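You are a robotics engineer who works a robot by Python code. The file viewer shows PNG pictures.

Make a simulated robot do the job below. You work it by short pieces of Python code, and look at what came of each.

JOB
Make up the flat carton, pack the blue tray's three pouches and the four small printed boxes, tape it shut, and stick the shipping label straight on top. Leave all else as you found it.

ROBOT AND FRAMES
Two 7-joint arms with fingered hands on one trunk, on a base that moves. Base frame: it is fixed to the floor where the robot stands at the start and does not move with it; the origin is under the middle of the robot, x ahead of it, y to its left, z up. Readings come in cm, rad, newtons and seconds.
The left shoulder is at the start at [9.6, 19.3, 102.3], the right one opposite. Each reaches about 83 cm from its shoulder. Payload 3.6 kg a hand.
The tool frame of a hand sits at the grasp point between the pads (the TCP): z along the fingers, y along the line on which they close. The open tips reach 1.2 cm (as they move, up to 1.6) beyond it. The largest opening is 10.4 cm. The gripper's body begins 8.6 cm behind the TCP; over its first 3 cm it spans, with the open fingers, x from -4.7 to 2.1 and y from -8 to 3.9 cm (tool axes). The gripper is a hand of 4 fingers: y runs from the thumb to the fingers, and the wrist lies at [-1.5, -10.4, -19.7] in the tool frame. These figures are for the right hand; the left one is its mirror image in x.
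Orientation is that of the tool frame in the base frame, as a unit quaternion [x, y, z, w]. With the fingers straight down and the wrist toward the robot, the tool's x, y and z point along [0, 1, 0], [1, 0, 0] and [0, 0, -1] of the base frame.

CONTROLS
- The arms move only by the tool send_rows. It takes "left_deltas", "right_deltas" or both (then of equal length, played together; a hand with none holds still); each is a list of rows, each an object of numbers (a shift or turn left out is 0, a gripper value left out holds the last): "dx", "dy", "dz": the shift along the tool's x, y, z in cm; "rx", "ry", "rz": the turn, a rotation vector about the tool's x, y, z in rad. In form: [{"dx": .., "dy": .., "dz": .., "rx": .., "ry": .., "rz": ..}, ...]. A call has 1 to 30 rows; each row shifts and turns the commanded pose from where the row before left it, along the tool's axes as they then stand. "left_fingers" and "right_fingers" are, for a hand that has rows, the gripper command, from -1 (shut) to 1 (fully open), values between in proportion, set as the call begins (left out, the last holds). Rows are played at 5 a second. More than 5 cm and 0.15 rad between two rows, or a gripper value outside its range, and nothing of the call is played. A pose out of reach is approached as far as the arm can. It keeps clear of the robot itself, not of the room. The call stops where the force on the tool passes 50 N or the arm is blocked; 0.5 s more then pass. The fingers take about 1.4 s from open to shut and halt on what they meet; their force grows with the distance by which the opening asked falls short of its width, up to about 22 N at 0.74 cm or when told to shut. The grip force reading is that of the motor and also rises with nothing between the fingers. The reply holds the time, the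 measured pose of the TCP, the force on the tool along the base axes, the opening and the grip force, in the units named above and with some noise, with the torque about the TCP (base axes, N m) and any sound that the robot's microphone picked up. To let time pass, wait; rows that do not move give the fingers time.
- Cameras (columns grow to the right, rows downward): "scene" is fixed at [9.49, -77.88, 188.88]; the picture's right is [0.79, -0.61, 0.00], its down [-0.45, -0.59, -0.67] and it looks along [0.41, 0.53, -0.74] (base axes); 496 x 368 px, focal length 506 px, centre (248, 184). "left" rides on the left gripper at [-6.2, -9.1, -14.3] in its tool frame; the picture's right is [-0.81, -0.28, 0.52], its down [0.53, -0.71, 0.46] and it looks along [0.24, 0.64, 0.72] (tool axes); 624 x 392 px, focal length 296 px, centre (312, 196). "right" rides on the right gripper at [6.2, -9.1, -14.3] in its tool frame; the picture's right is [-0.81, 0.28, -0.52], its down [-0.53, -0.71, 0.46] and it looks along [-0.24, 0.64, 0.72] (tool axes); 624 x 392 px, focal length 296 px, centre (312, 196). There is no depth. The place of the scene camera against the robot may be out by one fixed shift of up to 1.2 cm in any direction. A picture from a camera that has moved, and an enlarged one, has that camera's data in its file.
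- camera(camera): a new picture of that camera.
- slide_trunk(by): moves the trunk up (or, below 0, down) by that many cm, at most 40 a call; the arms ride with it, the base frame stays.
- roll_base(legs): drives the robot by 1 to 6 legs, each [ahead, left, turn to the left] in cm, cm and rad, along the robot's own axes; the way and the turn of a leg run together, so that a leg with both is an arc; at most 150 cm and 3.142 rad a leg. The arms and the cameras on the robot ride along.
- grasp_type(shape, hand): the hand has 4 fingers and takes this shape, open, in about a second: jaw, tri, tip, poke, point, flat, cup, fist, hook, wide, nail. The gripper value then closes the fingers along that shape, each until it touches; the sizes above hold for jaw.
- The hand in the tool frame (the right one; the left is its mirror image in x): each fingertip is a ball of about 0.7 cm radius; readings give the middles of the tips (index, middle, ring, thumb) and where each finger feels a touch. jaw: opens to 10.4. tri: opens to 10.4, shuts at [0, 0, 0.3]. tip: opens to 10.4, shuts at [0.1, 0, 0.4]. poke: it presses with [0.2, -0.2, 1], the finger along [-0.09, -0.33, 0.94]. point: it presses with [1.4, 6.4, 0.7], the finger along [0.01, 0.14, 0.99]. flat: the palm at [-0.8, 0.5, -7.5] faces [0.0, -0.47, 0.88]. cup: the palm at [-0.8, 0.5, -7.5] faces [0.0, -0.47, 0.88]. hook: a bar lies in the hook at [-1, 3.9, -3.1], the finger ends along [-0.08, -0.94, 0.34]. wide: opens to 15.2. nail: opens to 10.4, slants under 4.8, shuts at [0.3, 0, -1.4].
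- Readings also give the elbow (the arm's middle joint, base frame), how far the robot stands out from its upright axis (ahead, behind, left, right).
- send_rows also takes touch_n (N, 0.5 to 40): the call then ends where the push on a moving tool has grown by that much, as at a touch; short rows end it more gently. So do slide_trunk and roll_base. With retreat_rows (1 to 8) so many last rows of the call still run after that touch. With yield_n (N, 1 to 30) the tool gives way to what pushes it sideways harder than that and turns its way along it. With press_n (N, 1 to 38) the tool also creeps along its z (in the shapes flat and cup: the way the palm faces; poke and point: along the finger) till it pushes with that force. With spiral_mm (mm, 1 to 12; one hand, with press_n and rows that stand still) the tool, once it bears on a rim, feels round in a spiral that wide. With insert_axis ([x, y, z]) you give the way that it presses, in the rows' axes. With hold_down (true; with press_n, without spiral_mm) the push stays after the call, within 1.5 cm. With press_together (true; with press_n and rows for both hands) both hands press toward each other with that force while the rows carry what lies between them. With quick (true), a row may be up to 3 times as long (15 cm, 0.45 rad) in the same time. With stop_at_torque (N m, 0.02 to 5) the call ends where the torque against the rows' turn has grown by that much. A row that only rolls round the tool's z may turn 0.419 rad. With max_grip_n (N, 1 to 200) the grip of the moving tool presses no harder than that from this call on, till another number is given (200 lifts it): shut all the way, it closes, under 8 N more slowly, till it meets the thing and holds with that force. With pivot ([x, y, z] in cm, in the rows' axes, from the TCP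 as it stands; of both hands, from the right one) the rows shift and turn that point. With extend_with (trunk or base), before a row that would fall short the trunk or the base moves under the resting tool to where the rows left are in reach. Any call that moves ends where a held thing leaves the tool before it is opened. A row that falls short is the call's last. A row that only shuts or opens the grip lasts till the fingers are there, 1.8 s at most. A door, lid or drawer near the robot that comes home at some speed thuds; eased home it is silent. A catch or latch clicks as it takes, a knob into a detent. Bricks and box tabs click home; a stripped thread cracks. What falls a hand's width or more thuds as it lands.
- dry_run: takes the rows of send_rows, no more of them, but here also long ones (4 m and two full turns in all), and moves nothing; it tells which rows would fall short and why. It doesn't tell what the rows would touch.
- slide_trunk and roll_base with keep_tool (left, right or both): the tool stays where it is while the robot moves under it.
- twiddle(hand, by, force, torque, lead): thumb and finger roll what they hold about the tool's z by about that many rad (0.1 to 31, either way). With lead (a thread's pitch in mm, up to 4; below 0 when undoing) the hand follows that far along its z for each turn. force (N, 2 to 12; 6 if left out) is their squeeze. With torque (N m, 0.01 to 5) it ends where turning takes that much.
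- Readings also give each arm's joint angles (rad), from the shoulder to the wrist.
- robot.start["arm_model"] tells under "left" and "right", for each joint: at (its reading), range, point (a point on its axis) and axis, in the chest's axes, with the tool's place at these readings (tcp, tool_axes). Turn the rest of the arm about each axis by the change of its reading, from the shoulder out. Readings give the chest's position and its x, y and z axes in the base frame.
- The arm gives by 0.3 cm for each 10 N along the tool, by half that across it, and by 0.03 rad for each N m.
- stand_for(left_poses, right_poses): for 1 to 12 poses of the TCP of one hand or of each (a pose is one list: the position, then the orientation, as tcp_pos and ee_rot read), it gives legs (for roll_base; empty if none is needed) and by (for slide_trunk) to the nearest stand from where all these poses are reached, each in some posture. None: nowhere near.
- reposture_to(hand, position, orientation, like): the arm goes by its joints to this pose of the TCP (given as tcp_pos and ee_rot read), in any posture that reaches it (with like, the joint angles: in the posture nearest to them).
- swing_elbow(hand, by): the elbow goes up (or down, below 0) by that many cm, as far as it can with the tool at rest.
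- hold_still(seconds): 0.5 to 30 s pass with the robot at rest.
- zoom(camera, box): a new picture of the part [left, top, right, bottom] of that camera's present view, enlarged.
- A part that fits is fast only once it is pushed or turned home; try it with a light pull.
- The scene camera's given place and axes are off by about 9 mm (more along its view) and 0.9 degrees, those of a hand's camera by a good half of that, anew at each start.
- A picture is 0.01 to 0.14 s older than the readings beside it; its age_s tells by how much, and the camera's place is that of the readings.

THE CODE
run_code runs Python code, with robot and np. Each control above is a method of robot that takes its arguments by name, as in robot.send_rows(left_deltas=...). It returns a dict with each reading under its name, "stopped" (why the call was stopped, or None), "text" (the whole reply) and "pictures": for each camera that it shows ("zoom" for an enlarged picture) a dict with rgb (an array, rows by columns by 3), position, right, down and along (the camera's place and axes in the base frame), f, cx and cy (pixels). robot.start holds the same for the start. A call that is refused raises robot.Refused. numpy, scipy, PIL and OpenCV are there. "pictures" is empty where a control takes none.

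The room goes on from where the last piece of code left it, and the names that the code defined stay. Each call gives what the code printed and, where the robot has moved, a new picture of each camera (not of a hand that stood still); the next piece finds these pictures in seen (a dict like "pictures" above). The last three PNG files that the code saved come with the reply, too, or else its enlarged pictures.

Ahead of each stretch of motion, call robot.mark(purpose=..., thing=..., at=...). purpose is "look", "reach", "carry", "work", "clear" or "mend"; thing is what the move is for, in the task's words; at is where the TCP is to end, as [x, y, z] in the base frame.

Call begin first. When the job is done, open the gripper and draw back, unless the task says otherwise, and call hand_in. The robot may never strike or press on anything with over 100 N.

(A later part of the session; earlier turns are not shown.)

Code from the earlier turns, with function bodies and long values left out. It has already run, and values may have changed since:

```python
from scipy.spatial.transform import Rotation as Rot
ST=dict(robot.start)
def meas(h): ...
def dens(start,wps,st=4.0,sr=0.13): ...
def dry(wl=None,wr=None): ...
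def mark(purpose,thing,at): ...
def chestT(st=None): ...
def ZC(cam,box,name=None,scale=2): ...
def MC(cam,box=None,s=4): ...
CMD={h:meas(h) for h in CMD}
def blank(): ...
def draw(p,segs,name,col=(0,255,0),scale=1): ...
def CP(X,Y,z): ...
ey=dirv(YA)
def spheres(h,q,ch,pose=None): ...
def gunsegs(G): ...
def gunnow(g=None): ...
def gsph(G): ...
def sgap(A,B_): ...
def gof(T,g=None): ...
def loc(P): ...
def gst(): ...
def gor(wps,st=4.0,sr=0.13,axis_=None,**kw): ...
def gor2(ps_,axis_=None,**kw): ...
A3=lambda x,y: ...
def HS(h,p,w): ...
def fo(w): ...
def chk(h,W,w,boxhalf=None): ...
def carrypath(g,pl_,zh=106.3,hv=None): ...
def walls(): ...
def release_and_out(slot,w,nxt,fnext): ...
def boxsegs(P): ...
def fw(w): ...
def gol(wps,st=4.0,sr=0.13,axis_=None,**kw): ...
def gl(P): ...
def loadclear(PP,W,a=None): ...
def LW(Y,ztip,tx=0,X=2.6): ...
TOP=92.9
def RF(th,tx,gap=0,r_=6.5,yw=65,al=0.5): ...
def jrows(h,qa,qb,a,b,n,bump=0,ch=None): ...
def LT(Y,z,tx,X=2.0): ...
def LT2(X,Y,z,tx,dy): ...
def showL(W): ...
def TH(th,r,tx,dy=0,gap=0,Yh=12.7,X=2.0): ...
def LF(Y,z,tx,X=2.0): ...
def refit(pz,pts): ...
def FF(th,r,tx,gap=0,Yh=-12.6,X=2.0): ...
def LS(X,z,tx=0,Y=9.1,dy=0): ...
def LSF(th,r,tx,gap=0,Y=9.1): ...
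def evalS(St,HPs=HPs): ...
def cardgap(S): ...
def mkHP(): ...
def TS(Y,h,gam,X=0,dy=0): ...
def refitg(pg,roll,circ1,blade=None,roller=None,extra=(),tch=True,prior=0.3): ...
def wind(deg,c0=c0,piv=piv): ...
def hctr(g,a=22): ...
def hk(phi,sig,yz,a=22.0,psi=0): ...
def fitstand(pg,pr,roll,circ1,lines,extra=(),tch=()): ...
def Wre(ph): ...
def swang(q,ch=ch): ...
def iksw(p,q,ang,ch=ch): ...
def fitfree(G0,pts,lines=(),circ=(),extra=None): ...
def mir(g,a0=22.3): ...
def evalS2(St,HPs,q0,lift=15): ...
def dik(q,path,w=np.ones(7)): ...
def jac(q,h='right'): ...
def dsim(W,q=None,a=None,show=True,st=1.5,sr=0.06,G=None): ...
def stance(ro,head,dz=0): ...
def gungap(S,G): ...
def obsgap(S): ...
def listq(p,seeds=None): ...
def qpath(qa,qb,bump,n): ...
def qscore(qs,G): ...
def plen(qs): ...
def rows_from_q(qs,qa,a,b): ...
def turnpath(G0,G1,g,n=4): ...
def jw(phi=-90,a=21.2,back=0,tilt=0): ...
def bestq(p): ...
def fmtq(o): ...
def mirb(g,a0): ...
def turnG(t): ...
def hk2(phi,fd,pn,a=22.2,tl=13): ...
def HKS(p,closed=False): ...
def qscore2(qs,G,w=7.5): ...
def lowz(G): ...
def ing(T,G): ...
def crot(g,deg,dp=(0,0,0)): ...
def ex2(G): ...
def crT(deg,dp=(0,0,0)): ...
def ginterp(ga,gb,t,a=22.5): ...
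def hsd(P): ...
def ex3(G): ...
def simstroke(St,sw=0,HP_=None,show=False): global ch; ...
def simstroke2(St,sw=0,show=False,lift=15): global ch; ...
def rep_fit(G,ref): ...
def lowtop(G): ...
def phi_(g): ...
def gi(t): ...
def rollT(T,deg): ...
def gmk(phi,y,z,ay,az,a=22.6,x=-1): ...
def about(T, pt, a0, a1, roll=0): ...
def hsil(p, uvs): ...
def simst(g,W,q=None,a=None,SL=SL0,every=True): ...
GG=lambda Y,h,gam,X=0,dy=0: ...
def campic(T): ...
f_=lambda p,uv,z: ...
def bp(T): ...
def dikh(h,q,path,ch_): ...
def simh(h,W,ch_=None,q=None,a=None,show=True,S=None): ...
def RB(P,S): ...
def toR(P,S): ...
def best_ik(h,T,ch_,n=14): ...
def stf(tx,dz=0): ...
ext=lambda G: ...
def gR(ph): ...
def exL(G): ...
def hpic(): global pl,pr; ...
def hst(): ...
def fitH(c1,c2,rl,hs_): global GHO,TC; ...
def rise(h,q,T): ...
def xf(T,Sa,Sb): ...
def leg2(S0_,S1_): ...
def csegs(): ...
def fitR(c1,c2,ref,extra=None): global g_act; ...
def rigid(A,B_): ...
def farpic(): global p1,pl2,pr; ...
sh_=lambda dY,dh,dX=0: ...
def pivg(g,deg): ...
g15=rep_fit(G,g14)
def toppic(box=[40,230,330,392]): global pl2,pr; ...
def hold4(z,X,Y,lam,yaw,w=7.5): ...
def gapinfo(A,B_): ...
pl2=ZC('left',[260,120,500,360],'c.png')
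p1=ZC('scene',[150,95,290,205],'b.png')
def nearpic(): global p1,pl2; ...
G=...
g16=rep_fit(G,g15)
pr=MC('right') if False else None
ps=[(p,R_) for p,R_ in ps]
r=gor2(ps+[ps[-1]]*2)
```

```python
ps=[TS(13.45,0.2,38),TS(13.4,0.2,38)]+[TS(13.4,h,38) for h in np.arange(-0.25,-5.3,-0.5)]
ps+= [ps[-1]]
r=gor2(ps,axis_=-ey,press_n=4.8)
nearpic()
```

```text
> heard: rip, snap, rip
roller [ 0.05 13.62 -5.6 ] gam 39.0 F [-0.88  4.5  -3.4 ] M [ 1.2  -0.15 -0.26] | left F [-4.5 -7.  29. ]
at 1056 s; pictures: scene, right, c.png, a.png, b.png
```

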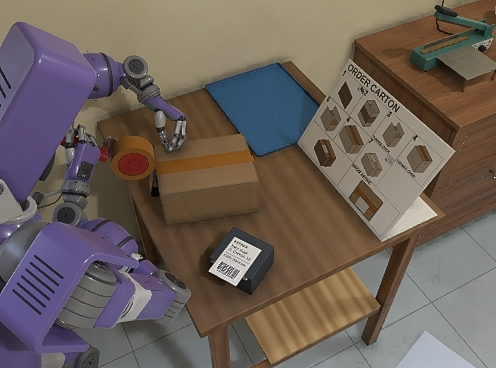

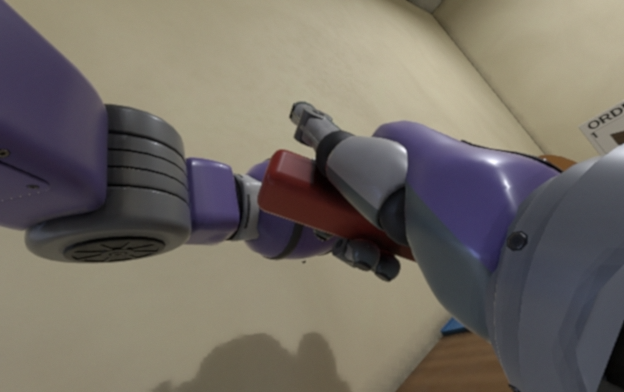

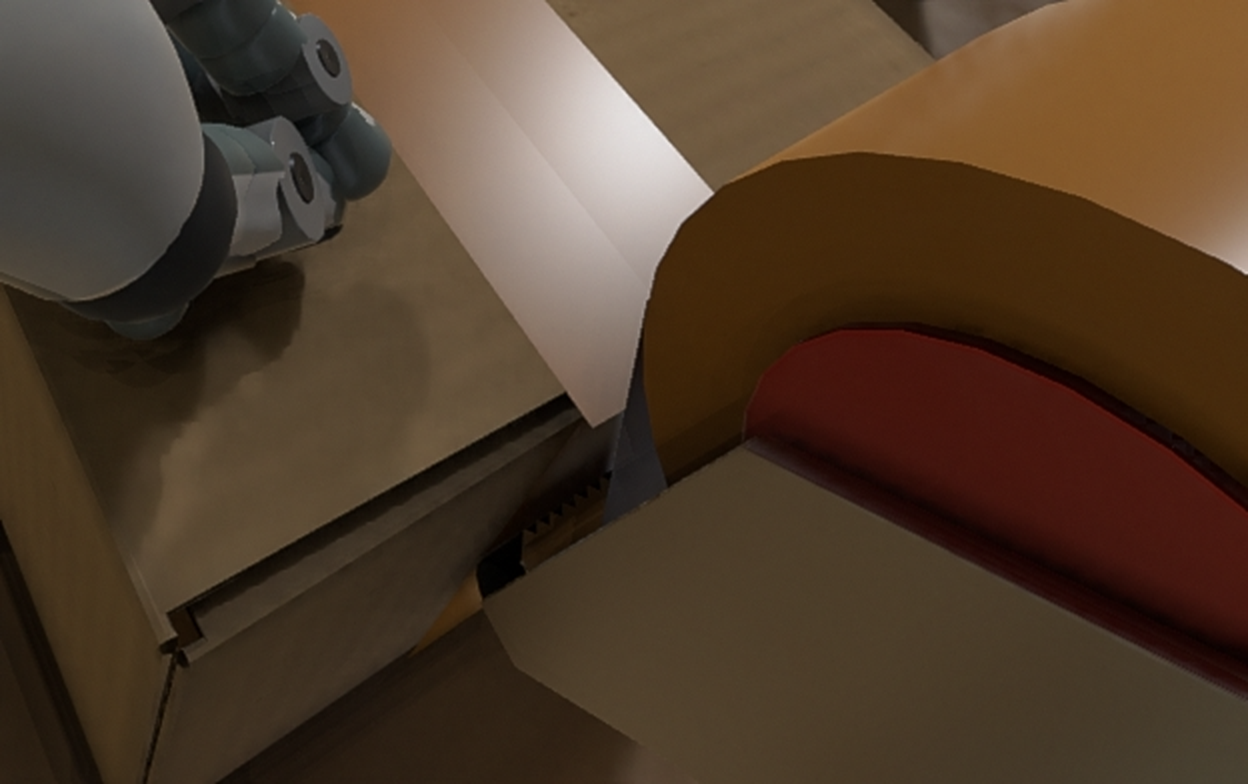

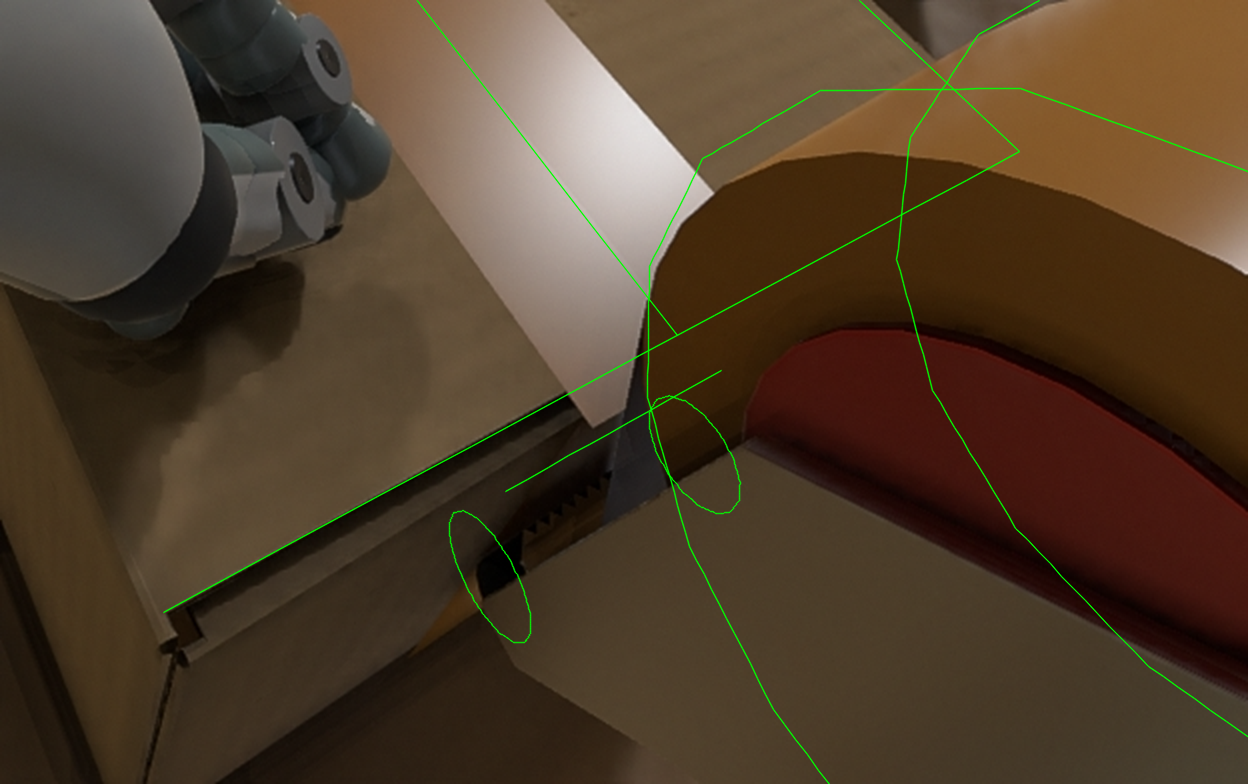

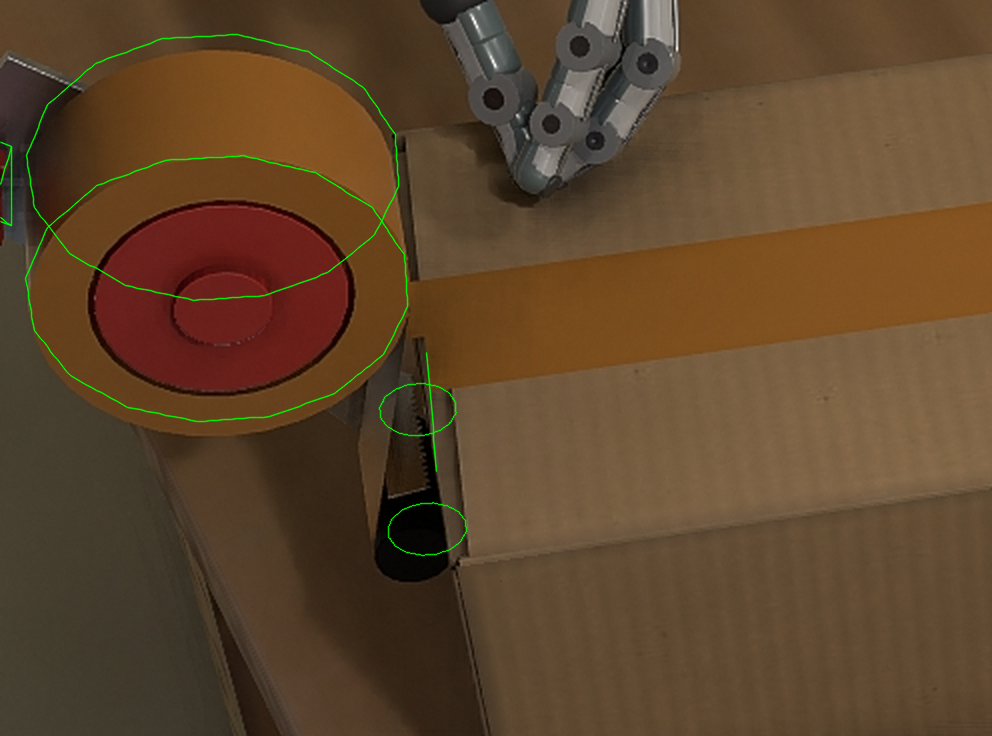

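```python
from PIL import Image
def bright(p,name,g=0.5,s=1):
    im=(255*(p['rgb']/255.)**g).astype(np.uint8);I=Image.fromarray(im)
    if s!=1:I=I.resize((int(I.width*s),int(I.height*s)),Image.LANCZOS)
    I.save(name)
pz=ZC('left',[345,270,415,340],'c.png');bright(pz,'a.png',0.45,2)
pz2=ZC('scene',[145,155,175,205],'c.png');bright(pz2,'b.png',0.6,2)
print(pz['rgb'].shape)
```

```text
(784, 1248, 3)
at 1056 s; pictures: c.png, b.png
```

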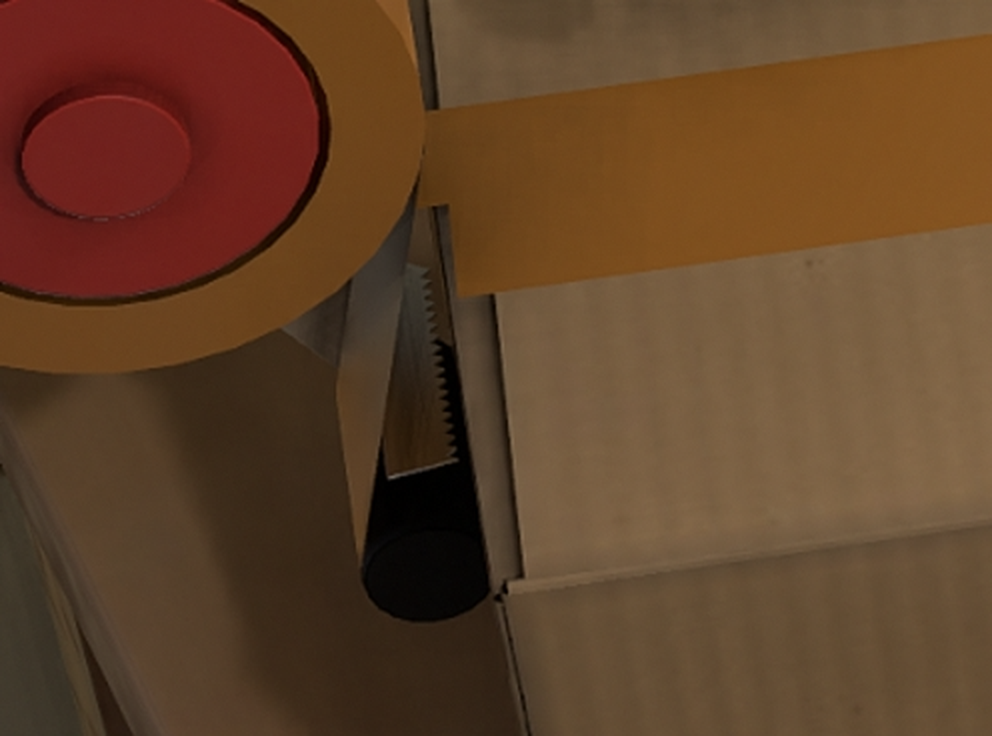

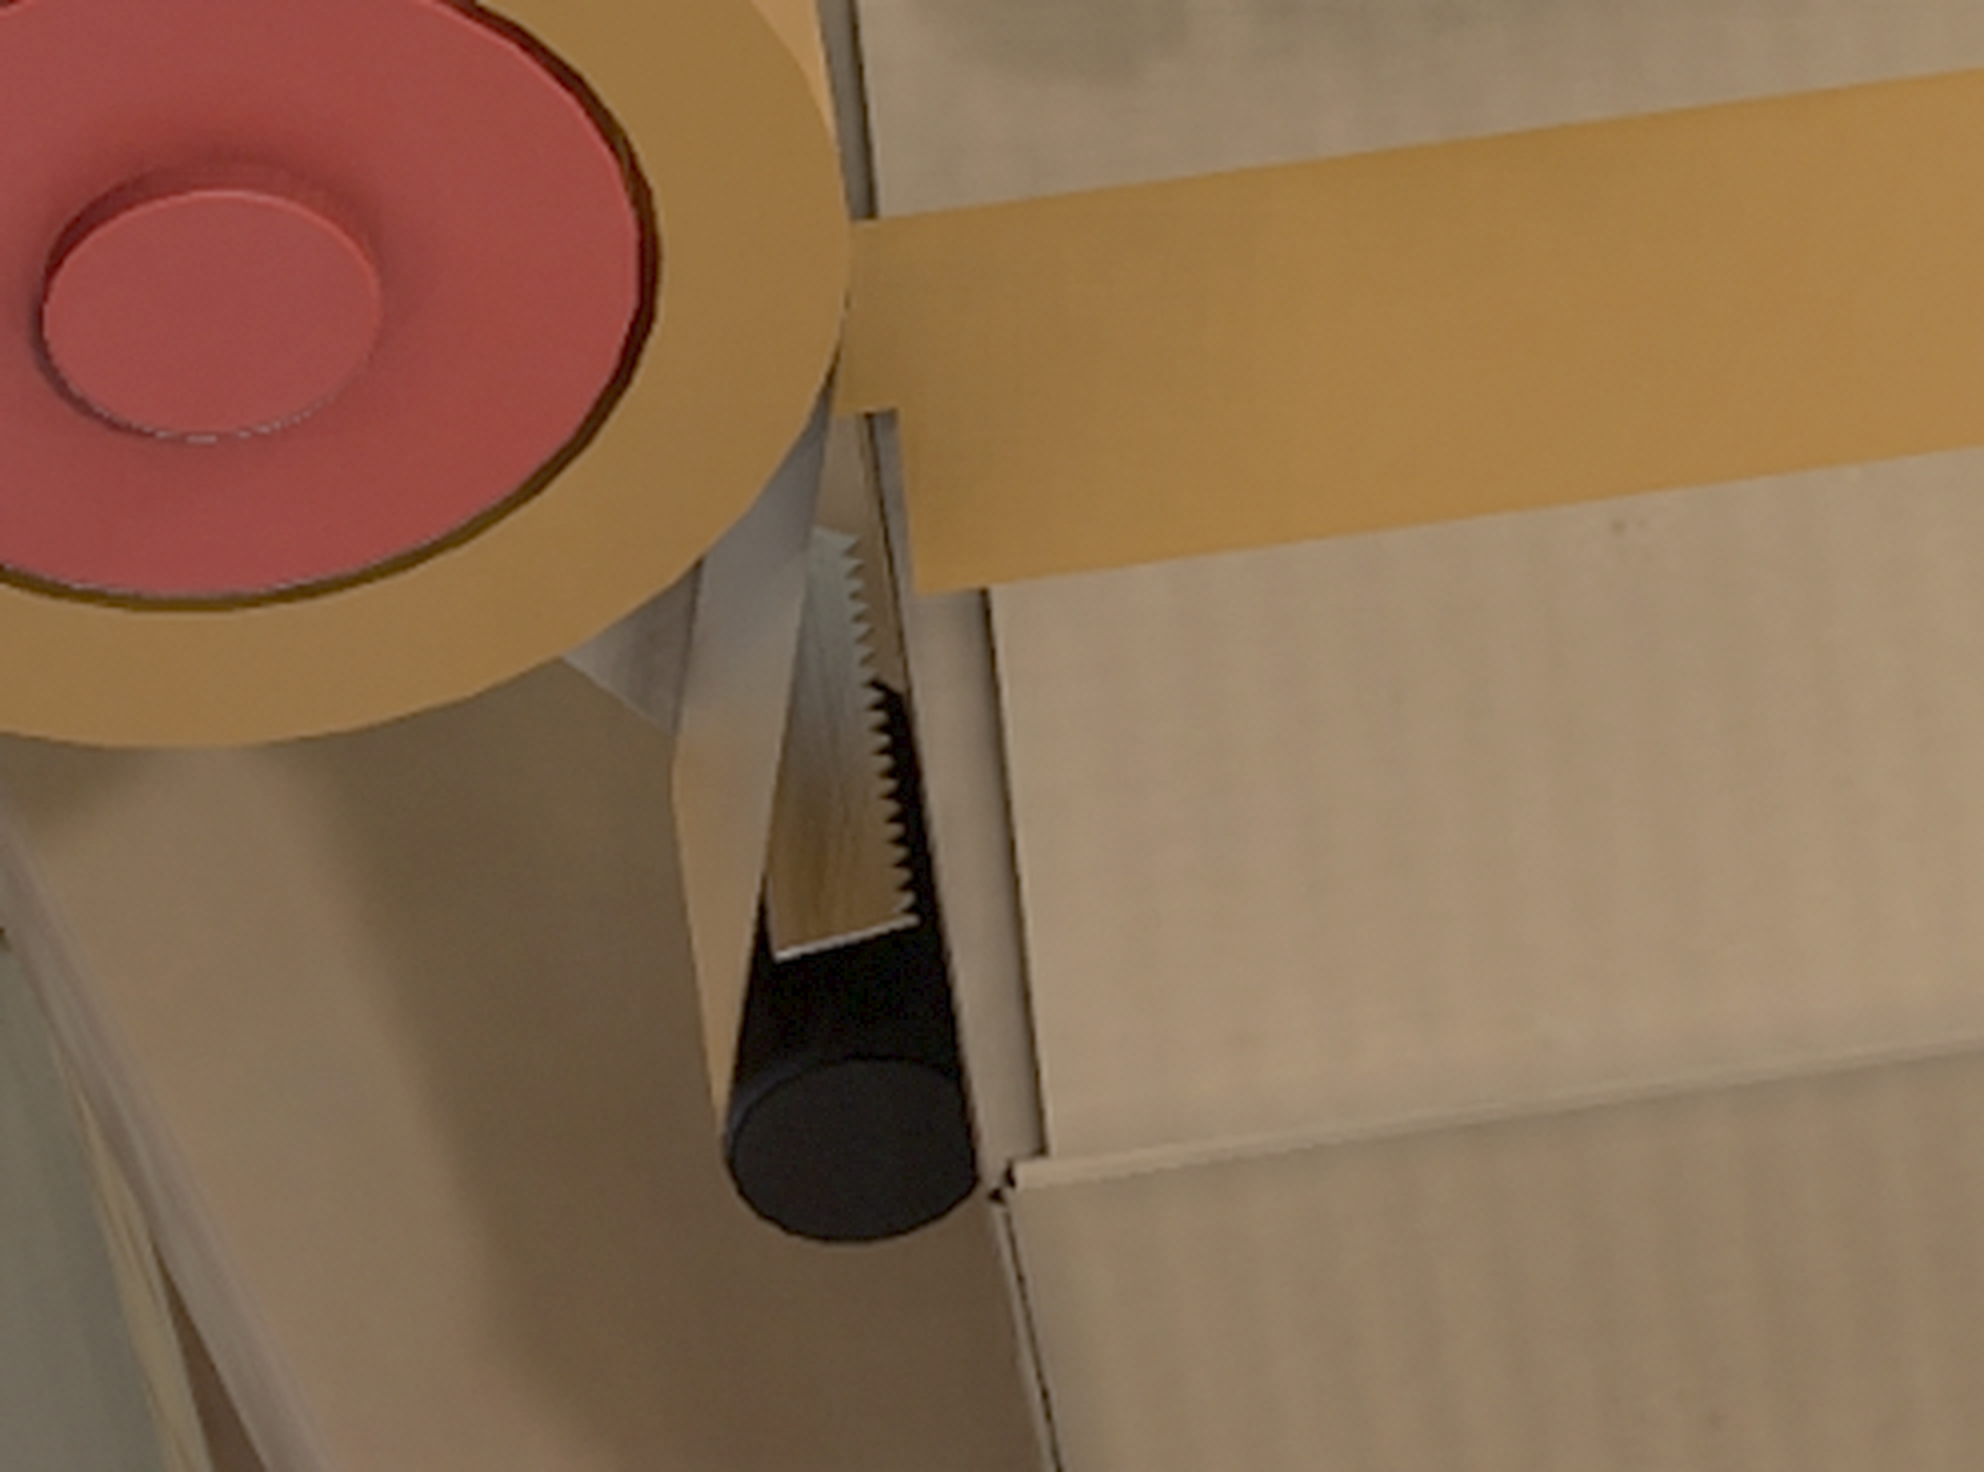

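```python
pz=ZC('left',[345,280,425,340],'c.png')
q=dict(pz);q['rgb']=(255*np.clip(pz['rgb']/140.,0,1)**0.55).astype(np.uint8)
Image.fromarray(q['rgb']).save('b.png')
segs=[(CP(2.4,12.85,TOP+h),CP(4.0,12.85,TOP+h)) for h in [0,-1,-2,-3,-4,-5,-6,-8,-10,-12.9]]+[(CP(2.4,12.85,TOP),CP(2.4,12.85,80))]
draw(q,segs,'a.png')
print(loc(pz['position']) if 'position' in pz else pz.keys())
```

```text
[ 11.99  16.72 109.81]
at 1056 s; pictures: c.png, b.png, a.png
```

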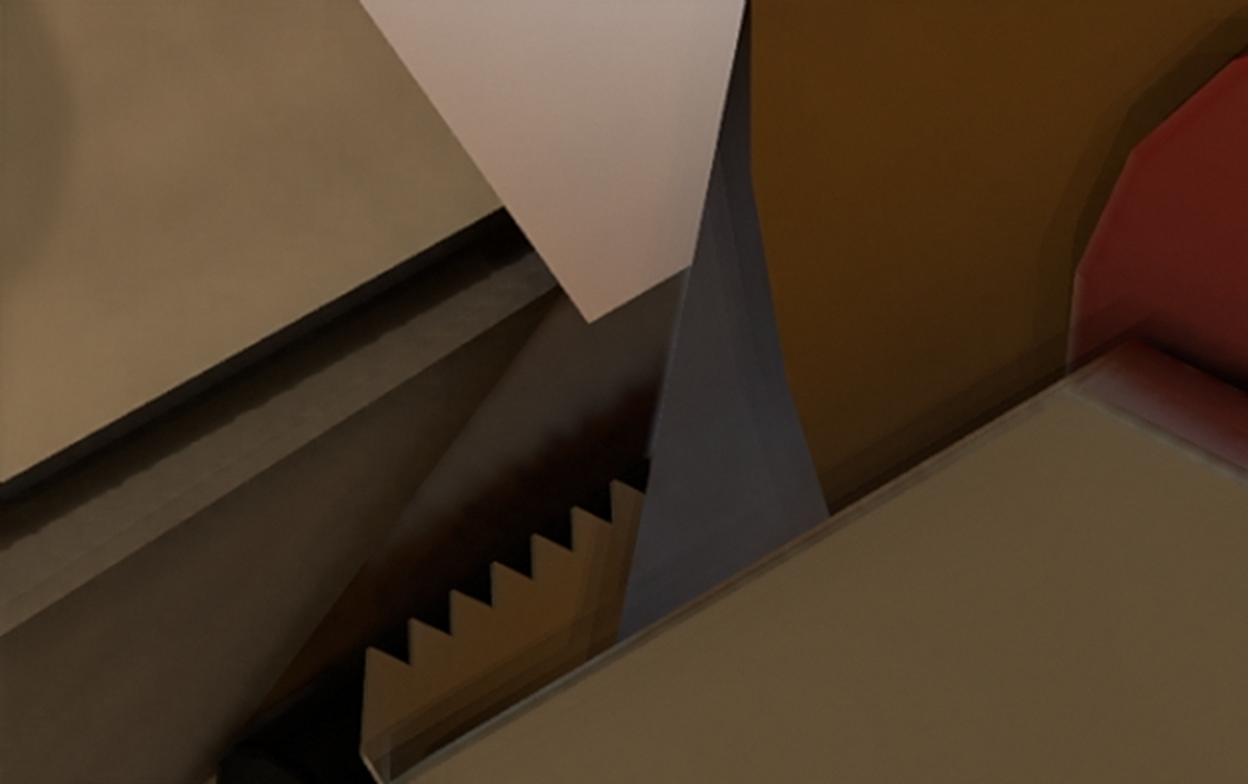

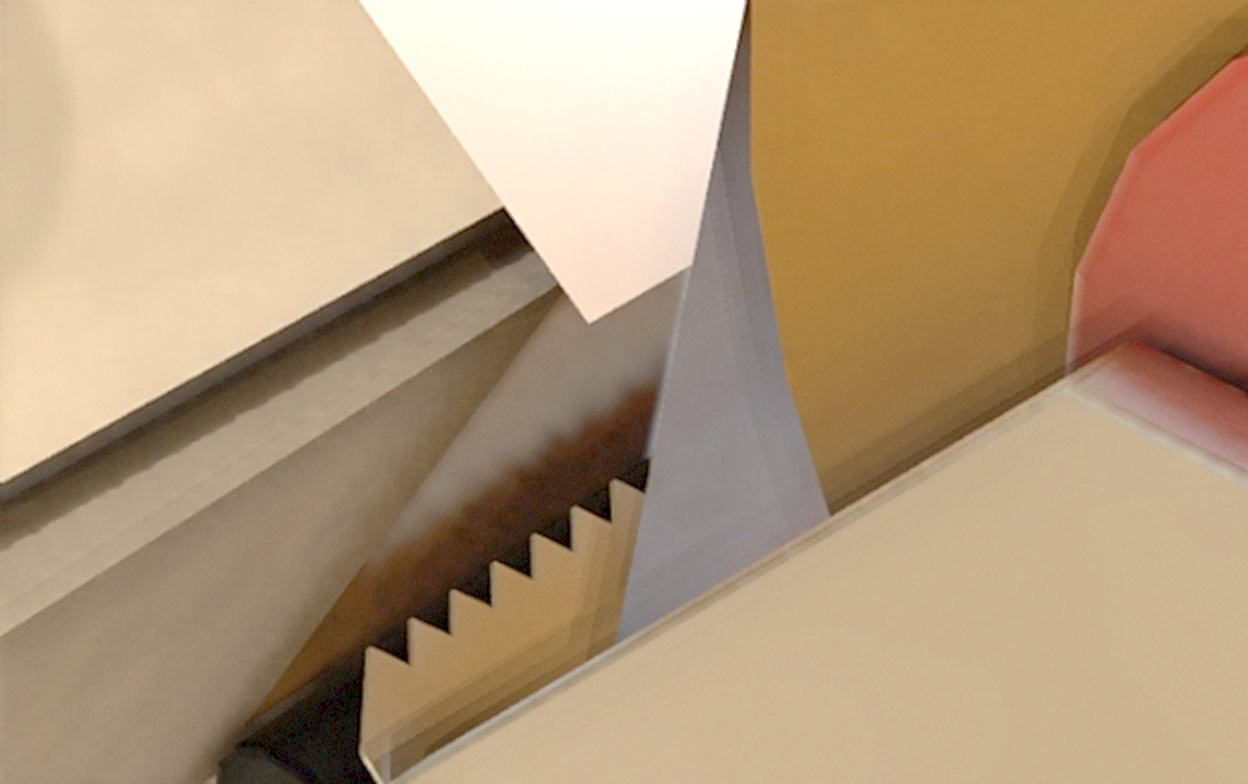

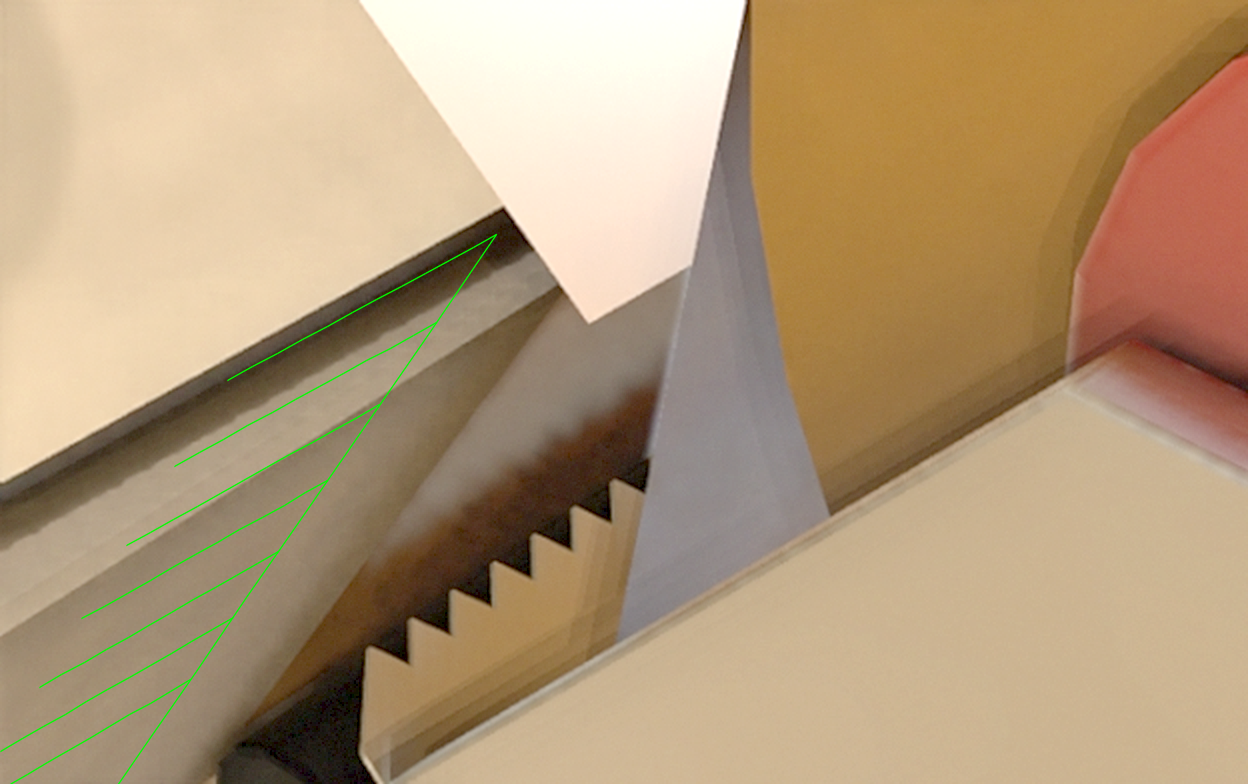

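```python
import linecache,re
ks=[k for k in linecache.cache.keys() if not k.startswith('/')]
print(len(ks),ks[-5:])
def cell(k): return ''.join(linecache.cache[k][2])
sel=[k for k in ks[-45:] if re.search(r'gor2?\(|go\(|play\(|both\(|roll_to|slide_trunk',cell(k))]
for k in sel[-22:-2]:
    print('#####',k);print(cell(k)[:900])
```

```text
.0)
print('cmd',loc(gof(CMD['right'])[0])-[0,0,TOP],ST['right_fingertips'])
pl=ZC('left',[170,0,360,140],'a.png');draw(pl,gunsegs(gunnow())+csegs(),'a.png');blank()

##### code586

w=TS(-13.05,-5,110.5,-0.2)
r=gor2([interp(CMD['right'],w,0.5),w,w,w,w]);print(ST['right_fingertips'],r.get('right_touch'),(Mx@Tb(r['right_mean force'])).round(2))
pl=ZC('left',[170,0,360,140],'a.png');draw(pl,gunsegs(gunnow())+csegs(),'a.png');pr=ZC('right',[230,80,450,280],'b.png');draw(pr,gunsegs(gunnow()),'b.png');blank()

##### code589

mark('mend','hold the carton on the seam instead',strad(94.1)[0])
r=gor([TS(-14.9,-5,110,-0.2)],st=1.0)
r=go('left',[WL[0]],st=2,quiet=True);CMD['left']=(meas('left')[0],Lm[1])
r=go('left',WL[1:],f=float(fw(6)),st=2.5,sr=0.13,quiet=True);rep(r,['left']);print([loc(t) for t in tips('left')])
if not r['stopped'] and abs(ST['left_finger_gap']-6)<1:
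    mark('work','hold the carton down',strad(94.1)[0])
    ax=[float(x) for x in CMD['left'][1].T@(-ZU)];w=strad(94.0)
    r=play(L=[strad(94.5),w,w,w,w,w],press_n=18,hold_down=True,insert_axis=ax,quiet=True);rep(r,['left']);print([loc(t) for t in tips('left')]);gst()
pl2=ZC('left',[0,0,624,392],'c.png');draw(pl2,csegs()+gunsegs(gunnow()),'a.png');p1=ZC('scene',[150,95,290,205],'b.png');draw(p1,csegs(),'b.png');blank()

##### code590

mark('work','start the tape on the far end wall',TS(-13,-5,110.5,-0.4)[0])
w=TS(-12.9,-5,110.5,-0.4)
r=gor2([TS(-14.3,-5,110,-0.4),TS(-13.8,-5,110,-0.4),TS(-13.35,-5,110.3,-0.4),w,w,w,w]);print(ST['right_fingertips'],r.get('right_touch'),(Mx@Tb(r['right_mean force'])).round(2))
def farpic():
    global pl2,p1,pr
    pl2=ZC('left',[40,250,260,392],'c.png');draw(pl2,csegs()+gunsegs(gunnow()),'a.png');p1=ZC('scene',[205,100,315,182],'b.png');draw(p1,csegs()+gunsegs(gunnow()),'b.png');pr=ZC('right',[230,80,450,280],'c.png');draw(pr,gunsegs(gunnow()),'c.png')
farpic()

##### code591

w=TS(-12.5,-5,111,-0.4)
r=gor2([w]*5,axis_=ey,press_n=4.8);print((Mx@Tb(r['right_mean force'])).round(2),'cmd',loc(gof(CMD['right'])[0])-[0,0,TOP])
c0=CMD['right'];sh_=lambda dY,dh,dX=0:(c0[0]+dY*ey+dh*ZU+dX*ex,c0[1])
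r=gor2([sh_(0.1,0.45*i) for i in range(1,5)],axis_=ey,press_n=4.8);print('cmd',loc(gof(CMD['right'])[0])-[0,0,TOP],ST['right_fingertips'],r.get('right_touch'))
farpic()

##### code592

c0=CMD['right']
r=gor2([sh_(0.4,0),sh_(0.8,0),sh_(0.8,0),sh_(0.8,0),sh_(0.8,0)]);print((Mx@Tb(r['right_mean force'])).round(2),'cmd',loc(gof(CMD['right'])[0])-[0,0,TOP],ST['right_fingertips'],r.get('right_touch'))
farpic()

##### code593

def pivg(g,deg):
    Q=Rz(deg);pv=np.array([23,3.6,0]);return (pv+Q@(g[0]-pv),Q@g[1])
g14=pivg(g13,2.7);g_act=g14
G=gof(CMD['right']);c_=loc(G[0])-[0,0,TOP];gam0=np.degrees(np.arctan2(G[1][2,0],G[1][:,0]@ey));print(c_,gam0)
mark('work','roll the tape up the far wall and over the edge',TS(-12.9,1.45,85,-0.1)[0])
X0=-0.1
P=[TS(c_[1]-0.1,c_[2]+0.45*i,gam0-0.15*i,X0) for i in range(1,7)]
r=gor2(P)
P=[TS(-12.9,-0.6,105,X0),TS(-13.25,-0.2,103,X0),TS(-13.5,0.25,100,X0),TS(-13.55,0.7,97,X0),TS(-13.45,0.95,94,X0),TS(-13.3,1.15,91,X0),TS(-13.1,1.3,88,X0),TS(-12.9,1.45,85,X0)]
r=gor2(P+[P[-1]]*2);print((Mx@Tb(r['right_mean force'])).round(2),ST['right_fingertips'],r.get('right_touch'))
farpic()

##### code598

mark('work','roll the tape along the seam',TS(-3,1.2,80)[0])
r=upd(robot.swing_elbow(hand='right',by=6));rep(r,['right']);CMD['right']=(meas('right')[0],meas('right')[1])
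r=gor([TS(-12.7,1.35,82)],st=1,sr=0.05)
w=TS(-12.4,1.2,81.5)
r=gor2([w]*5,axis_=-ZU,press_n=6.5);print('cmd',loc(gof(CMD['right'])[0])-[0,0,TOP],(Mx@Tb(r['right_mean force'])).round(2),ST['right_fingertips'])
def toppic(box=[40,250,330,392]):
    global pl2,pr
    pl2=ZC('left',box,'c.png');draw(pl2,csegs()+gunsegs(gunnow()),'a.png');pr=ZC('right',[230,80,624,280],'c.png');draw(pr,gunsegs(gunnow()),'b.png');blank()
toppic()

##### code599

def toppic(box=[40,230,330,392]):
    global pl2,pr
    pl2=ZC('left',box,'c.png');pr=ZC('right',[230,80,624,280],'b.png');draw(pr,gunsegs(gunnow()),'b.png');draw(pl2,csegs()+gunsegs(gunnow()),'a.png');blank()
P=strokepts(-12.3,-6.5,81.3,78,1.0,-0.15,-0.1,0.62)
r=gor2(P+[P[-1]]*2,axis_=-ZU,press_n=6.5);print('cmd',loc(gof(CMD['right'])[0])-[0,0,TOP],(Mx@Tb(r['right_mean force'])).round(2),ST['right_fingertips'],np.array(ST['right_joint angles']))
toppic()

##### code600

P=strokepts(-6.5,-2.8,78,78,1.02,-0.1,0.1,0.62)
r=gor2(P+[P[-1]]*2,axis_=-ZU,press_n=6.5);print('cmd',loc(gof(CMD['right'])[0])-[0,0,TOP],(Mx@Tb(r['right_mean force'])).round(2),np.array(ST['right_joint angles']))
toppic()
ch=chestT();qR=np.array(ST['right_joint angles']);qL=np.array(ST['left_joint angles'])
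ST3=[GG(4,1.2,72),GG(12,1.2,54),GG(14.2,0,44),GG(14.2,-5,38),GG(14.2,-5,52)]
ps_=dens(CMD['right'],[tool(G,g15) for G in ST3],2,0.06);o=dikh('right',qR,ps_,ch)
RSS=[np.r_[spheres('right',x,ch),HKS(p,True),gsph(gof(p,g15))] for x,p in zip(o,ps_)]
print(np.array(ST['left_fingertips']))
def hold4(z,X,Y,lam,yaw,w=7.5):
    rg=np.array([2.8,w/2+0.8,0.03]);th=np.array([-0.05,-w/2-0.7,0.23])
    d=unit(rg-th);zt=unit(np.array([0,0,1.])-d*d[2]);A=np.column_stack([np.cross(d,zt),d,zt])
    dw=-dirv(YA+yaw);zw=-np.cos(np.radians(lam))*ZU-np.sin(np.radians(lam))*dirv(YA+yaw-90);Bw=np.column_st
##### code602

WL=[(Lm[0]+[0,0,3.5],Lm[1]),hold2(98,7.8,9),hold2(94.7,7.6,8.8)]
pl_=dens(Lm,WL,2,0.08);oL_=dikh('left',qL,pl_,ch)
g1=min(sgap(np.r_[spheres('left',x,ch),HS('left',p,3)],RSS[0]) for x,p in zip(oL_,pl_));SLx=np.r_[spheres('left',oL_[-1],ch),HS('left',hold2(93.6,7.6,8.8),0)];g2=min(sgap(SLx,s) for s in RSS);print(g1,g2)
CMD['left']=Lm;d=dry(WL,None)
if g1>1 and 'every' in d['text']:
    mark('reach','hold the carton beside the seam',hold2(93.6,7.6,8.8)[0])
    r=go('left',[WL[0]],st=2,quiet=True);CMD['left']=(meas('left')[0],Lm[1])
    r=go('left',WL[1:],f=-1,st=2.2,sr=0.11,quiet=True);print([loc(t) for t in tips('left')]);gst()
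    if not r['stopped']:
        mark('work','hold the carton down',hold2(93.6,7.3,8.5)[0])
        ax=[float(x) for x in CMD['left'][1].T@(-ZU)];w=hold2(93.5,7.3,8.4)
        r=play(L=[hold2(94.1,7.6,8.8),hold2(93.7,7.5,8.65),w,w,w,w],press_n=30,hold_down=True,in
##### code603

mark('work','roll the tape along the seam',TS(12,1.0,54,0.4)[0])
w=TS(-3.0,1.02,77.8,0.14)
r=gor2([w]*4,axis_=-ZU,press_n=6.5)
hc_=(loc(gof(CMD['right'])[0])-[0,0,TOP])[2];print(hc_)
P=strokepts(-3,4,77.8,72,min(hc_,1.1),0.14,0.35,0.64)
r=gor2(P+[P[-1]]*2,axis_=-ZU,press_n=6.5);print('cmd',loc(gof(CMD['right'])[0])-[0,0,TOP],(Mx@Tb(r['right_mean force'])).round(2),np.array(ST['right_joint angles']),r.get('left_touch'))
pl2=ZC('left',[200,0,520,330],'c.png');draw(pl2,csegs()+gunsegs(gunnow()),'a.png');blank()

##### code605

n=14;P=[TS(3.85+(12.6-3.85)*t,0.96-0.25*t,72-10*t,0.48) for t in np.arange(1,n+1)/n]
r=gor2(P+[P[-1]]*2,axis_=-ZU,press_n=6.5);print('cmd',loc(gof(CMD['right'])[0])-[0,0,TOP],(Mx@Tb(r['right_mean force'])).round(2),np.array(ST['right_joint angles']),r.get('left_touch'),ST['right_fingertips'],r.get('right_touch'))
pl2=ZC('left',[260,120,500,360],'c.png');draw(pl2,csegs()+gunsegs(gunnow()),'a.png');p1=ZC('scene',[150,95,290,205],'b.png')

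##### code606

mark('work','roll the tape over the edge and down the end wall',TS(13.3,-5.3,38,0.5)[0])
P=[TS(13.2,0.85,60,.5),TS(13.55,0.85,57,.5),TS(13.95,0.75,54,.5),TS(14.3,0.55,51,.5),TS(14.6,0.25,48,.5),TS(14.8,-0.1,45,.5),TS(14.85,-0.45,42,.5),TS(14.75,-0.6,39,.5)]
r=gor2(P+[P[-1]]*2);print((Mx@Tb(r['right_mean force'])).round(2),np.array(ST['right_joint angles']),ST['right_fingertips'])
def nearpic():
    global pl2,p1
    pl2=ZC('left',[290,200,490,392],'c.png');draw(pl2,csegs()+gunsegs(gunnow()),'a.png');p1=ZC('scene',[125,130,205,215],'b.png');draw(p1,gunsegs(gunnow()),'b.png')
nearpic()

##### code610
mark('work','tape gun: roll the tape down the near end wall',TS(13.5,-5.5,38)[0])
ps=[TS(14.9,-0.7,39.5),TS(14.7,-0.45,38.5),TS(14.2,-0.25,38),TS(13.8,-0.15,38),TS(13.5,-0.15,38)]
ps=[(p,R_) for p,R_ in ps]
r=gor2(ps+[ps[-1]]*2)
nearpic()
at 1056 s; pictures: none, as the robot has not moved
```

```python
mark('work','tape gun: tilt to cut the tape',TS(13.6,-5.4,50)[0])
print(loc(gof(CMD['right'])[0])-[0,0,TOP])
P=[TS(13.55+0.02*i,-5.45,38+2*i) for i in range(1,7)]
r=gor2(P+[P[-1]]);nearpic()
```

```text
[ 0.08 13.3  -5.28]
  > heard: snap
roller [ 0.08 13.83 -5.73] gam 50.5 F [-0.78  3.88 -2.9 ] M [ 0.83 -0.18 -0.21] | left F [-5.6 -6.4 28.4]
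at 1057 s; pictures: scene, right, c.png, a.png, b.png
```

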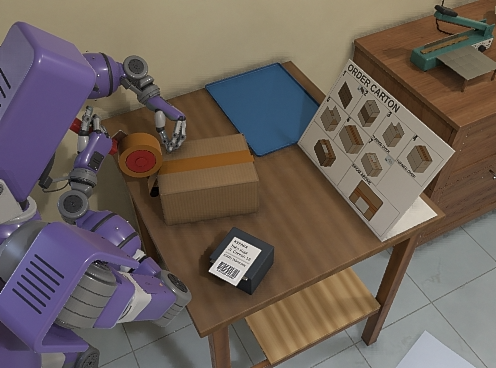

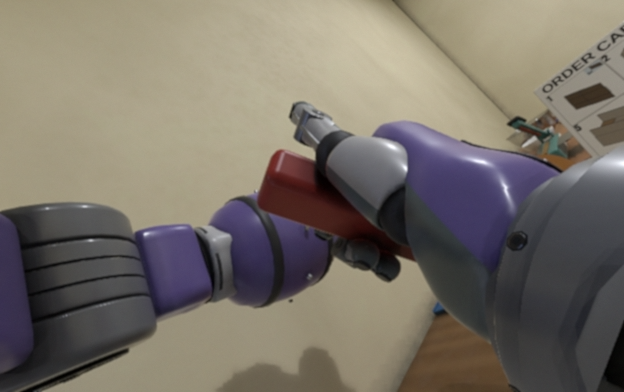

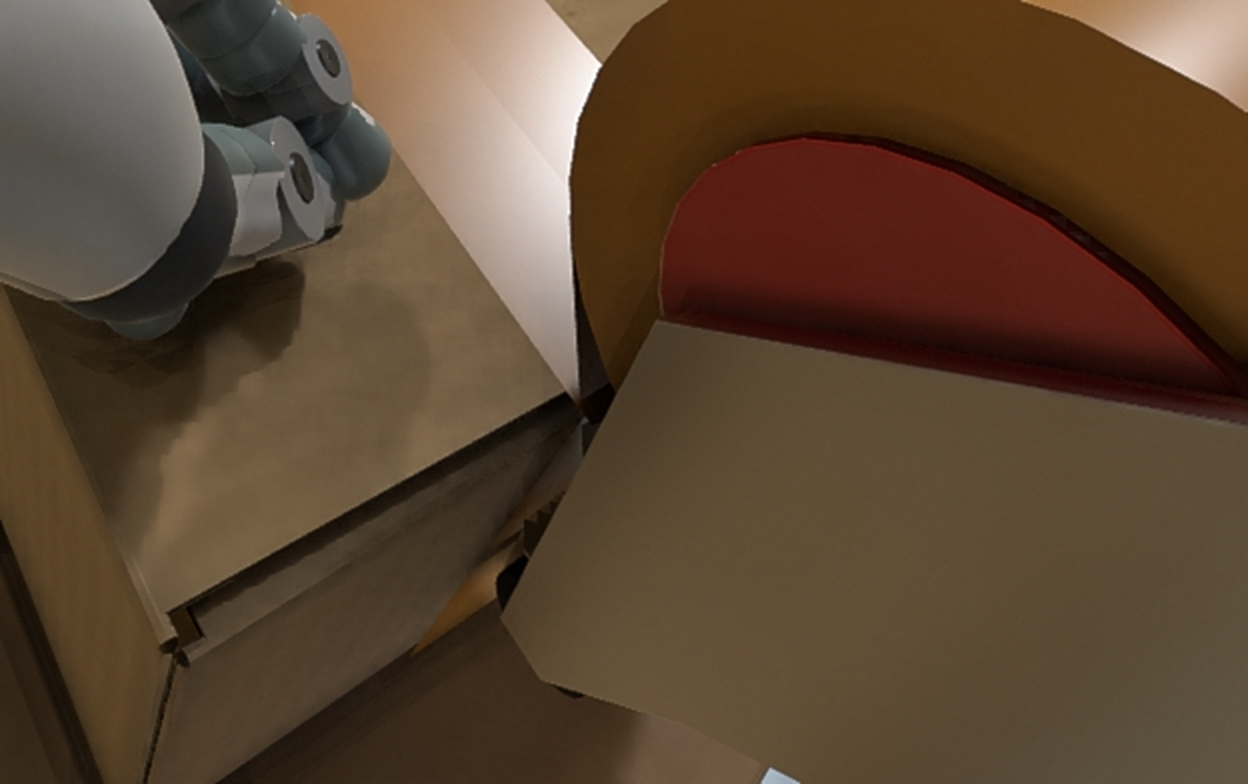

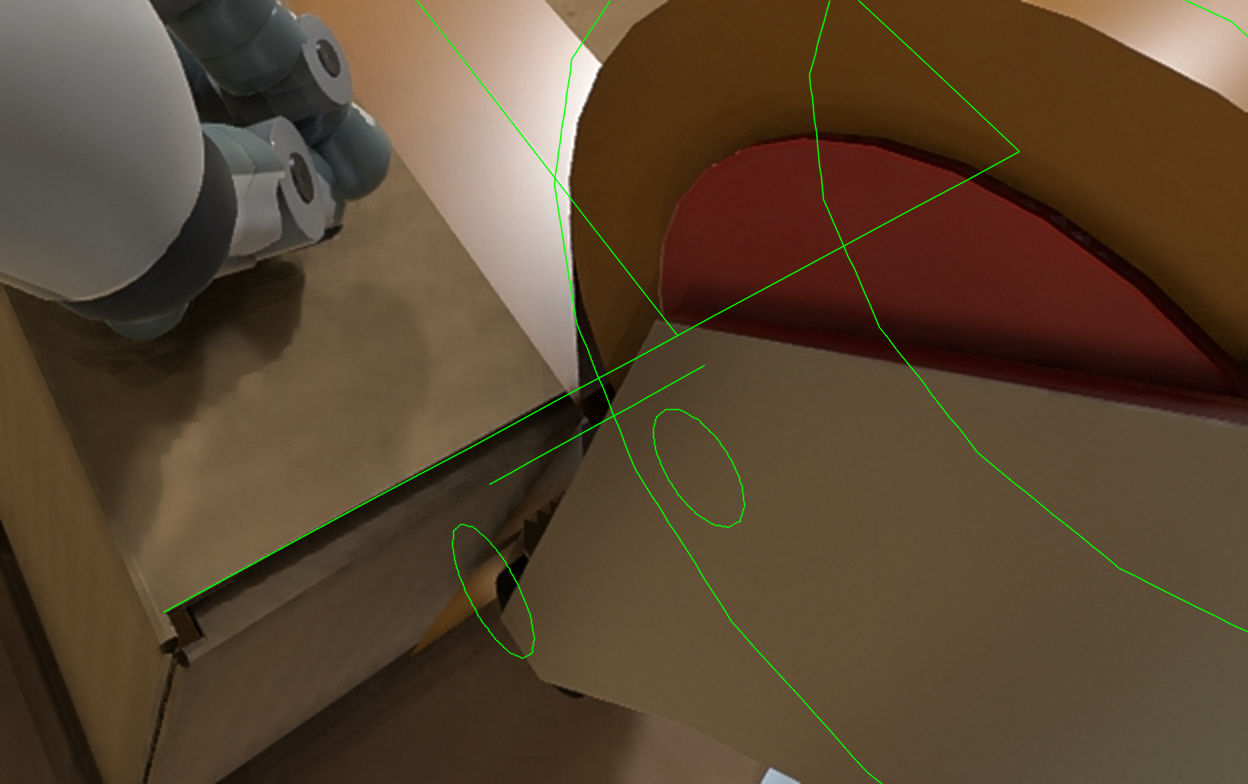

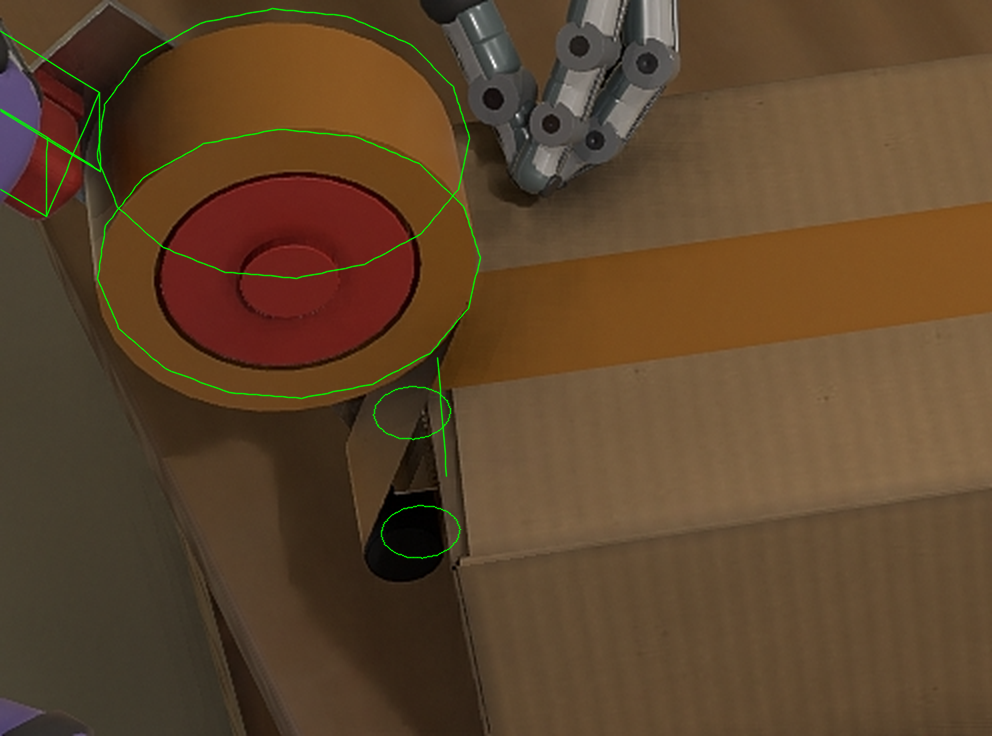

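```python
ch=chestT();qR=np.array(ST['right_joint angles']);qL=np.array(ST['left_joint angles'])
SLn=np.r_[spheres('left',qL,ch),HS('left',meas('left'),0)]
PW=[TS(16.2,-5,49),TS(16.4,-0.5,52),TS(14,3.6,57),TS(7,3,62),TS(6.5,1.0,62),TS(12.6,0.9,52),TS(14.2,0.4,40),TS(14.0,-0.3,30),TS(13.5,-3.5,30),TS(13.5,-5.4,33),TS(13.8,-5.4,50)]
ps_=dens(CMD['right'],PW,2,0.06);o=dikh('right',qR,ps_,ch)
for x,p in list(zip(o,ps_))[::3]:
    S_=np.r_[spheres('right',x,ch),HKS(p,True),gsph(gof(p,g16))]
    print((loc(gof(p)[0])-[0,0,TOP]).round(1),x.round(2),'gap %.1f'%sgap(SLn,S_))
d=dry(None,PW);blank()
```

```text
[ 0.  14.9 -5.2] [ 1.01  0.03 -1.37  2.   -1.18 -1.01  2.44] gap 4.1
[ 0.  16.3 -2. ] [ 1.03 -0.04 -1.34  2.06 -1.08 -1.06  2.32] gap 4.1
[-0.  15.2  1.5] [ 1.09 -0.07 -1.23  2.13 -0.91 -1.09  2.22] gap 4.6
[ 0.  12.6  3.5] [ 1.14 -0.04 -1.12  2.17 -0.75 -1.1   2.19] gap 3.0
[-0.   8.4  3.1] [ 1.16  0.06 -1.    2.18 -0.63 -1.04  2.23] gap 1.1
[0.  6.5 1. ] [ 1.13  0.12 -0.97  2.16 -0.63 -0.96  2.29] gap 1.2
[-0.   9.5  0.9] [ 1.09  0.06 -1.08  2.16 -0.78 -0.98  2.25] gap 1.2
[ 0.  12.6  0.9] [ 1.05 -0.01 -1.2   2.13 -0.92 -1.    2.22] gap 2.7
[ 0.  13.7  0.4] [ 1.03 -0.02 -1.32  2.06 -1.09 -0.97  2.21] gap 3.6
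[ 0.  14.  -0.1] [ 1.02 -0.01 -1.42  1.98 -1.25 -0.94  2.23] gap 2.4
[ 0.  13.5 -3.5] [ 1.    0.03 -1.48  1.88 -1.4  -0.93  2.37] gap 4.6
[-0.  13.4 -5.6] [ 0.99  0.05 -1.42  1.93 -1.33 -0.94  2.45] gap 4.1
[-0.  13.8 -5.4] [ 0.98  0.05 -1.32  2.01 -1.17 -0.96  2.44] gap 3.3
every row is in reach
right fingertips at the last pose, as now bent (base frame): [[34.7, 19.3, 108.5], [33.7, 17.9, 106.1], [34.8, 17.8, 104.9], [36.2, 16.8, 114.6]]
at 1057 s; pictures: scene, x.png
```

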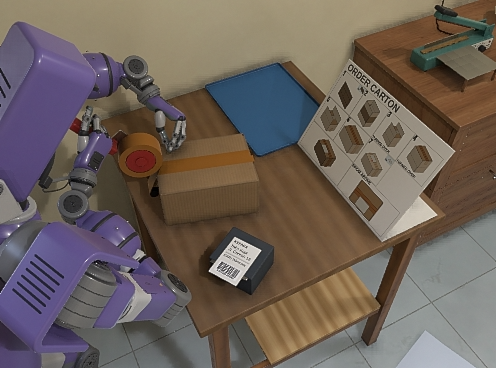

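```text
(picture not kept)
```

```python
mark('mend','tape: patch across the near top edge where it snapped',TS(6.8,2.2,62)[0])
r=gor([TS(16.2,-5,49),TS(16.4,-0.5,52),TS(14,3.4,57),TS(8,2.9,61.5),TS(6.8,2.2,62)],st=1.8,sr=0.06)
pl2=ZC('left',[270,150,490,392],'c.png');draw(pl2,csegs()+gunsegs(gunnow()),'a.png');p1=ZC('scene',[125,105,245,215],'b.png');draw(p1,gunsegs(gunnow()),'b.png')
```

```text
> stops so far: 1
roller [-0.06  6.51  1.98] gam 61.7 F [ 1.03 -0.25 -2.5 ] M [ 0.35 -0.18  0.02] | left F [-4.3 -6.3 28.9]
at 1061 s; pictures: scene, right, c.png, a.png, b.png
```

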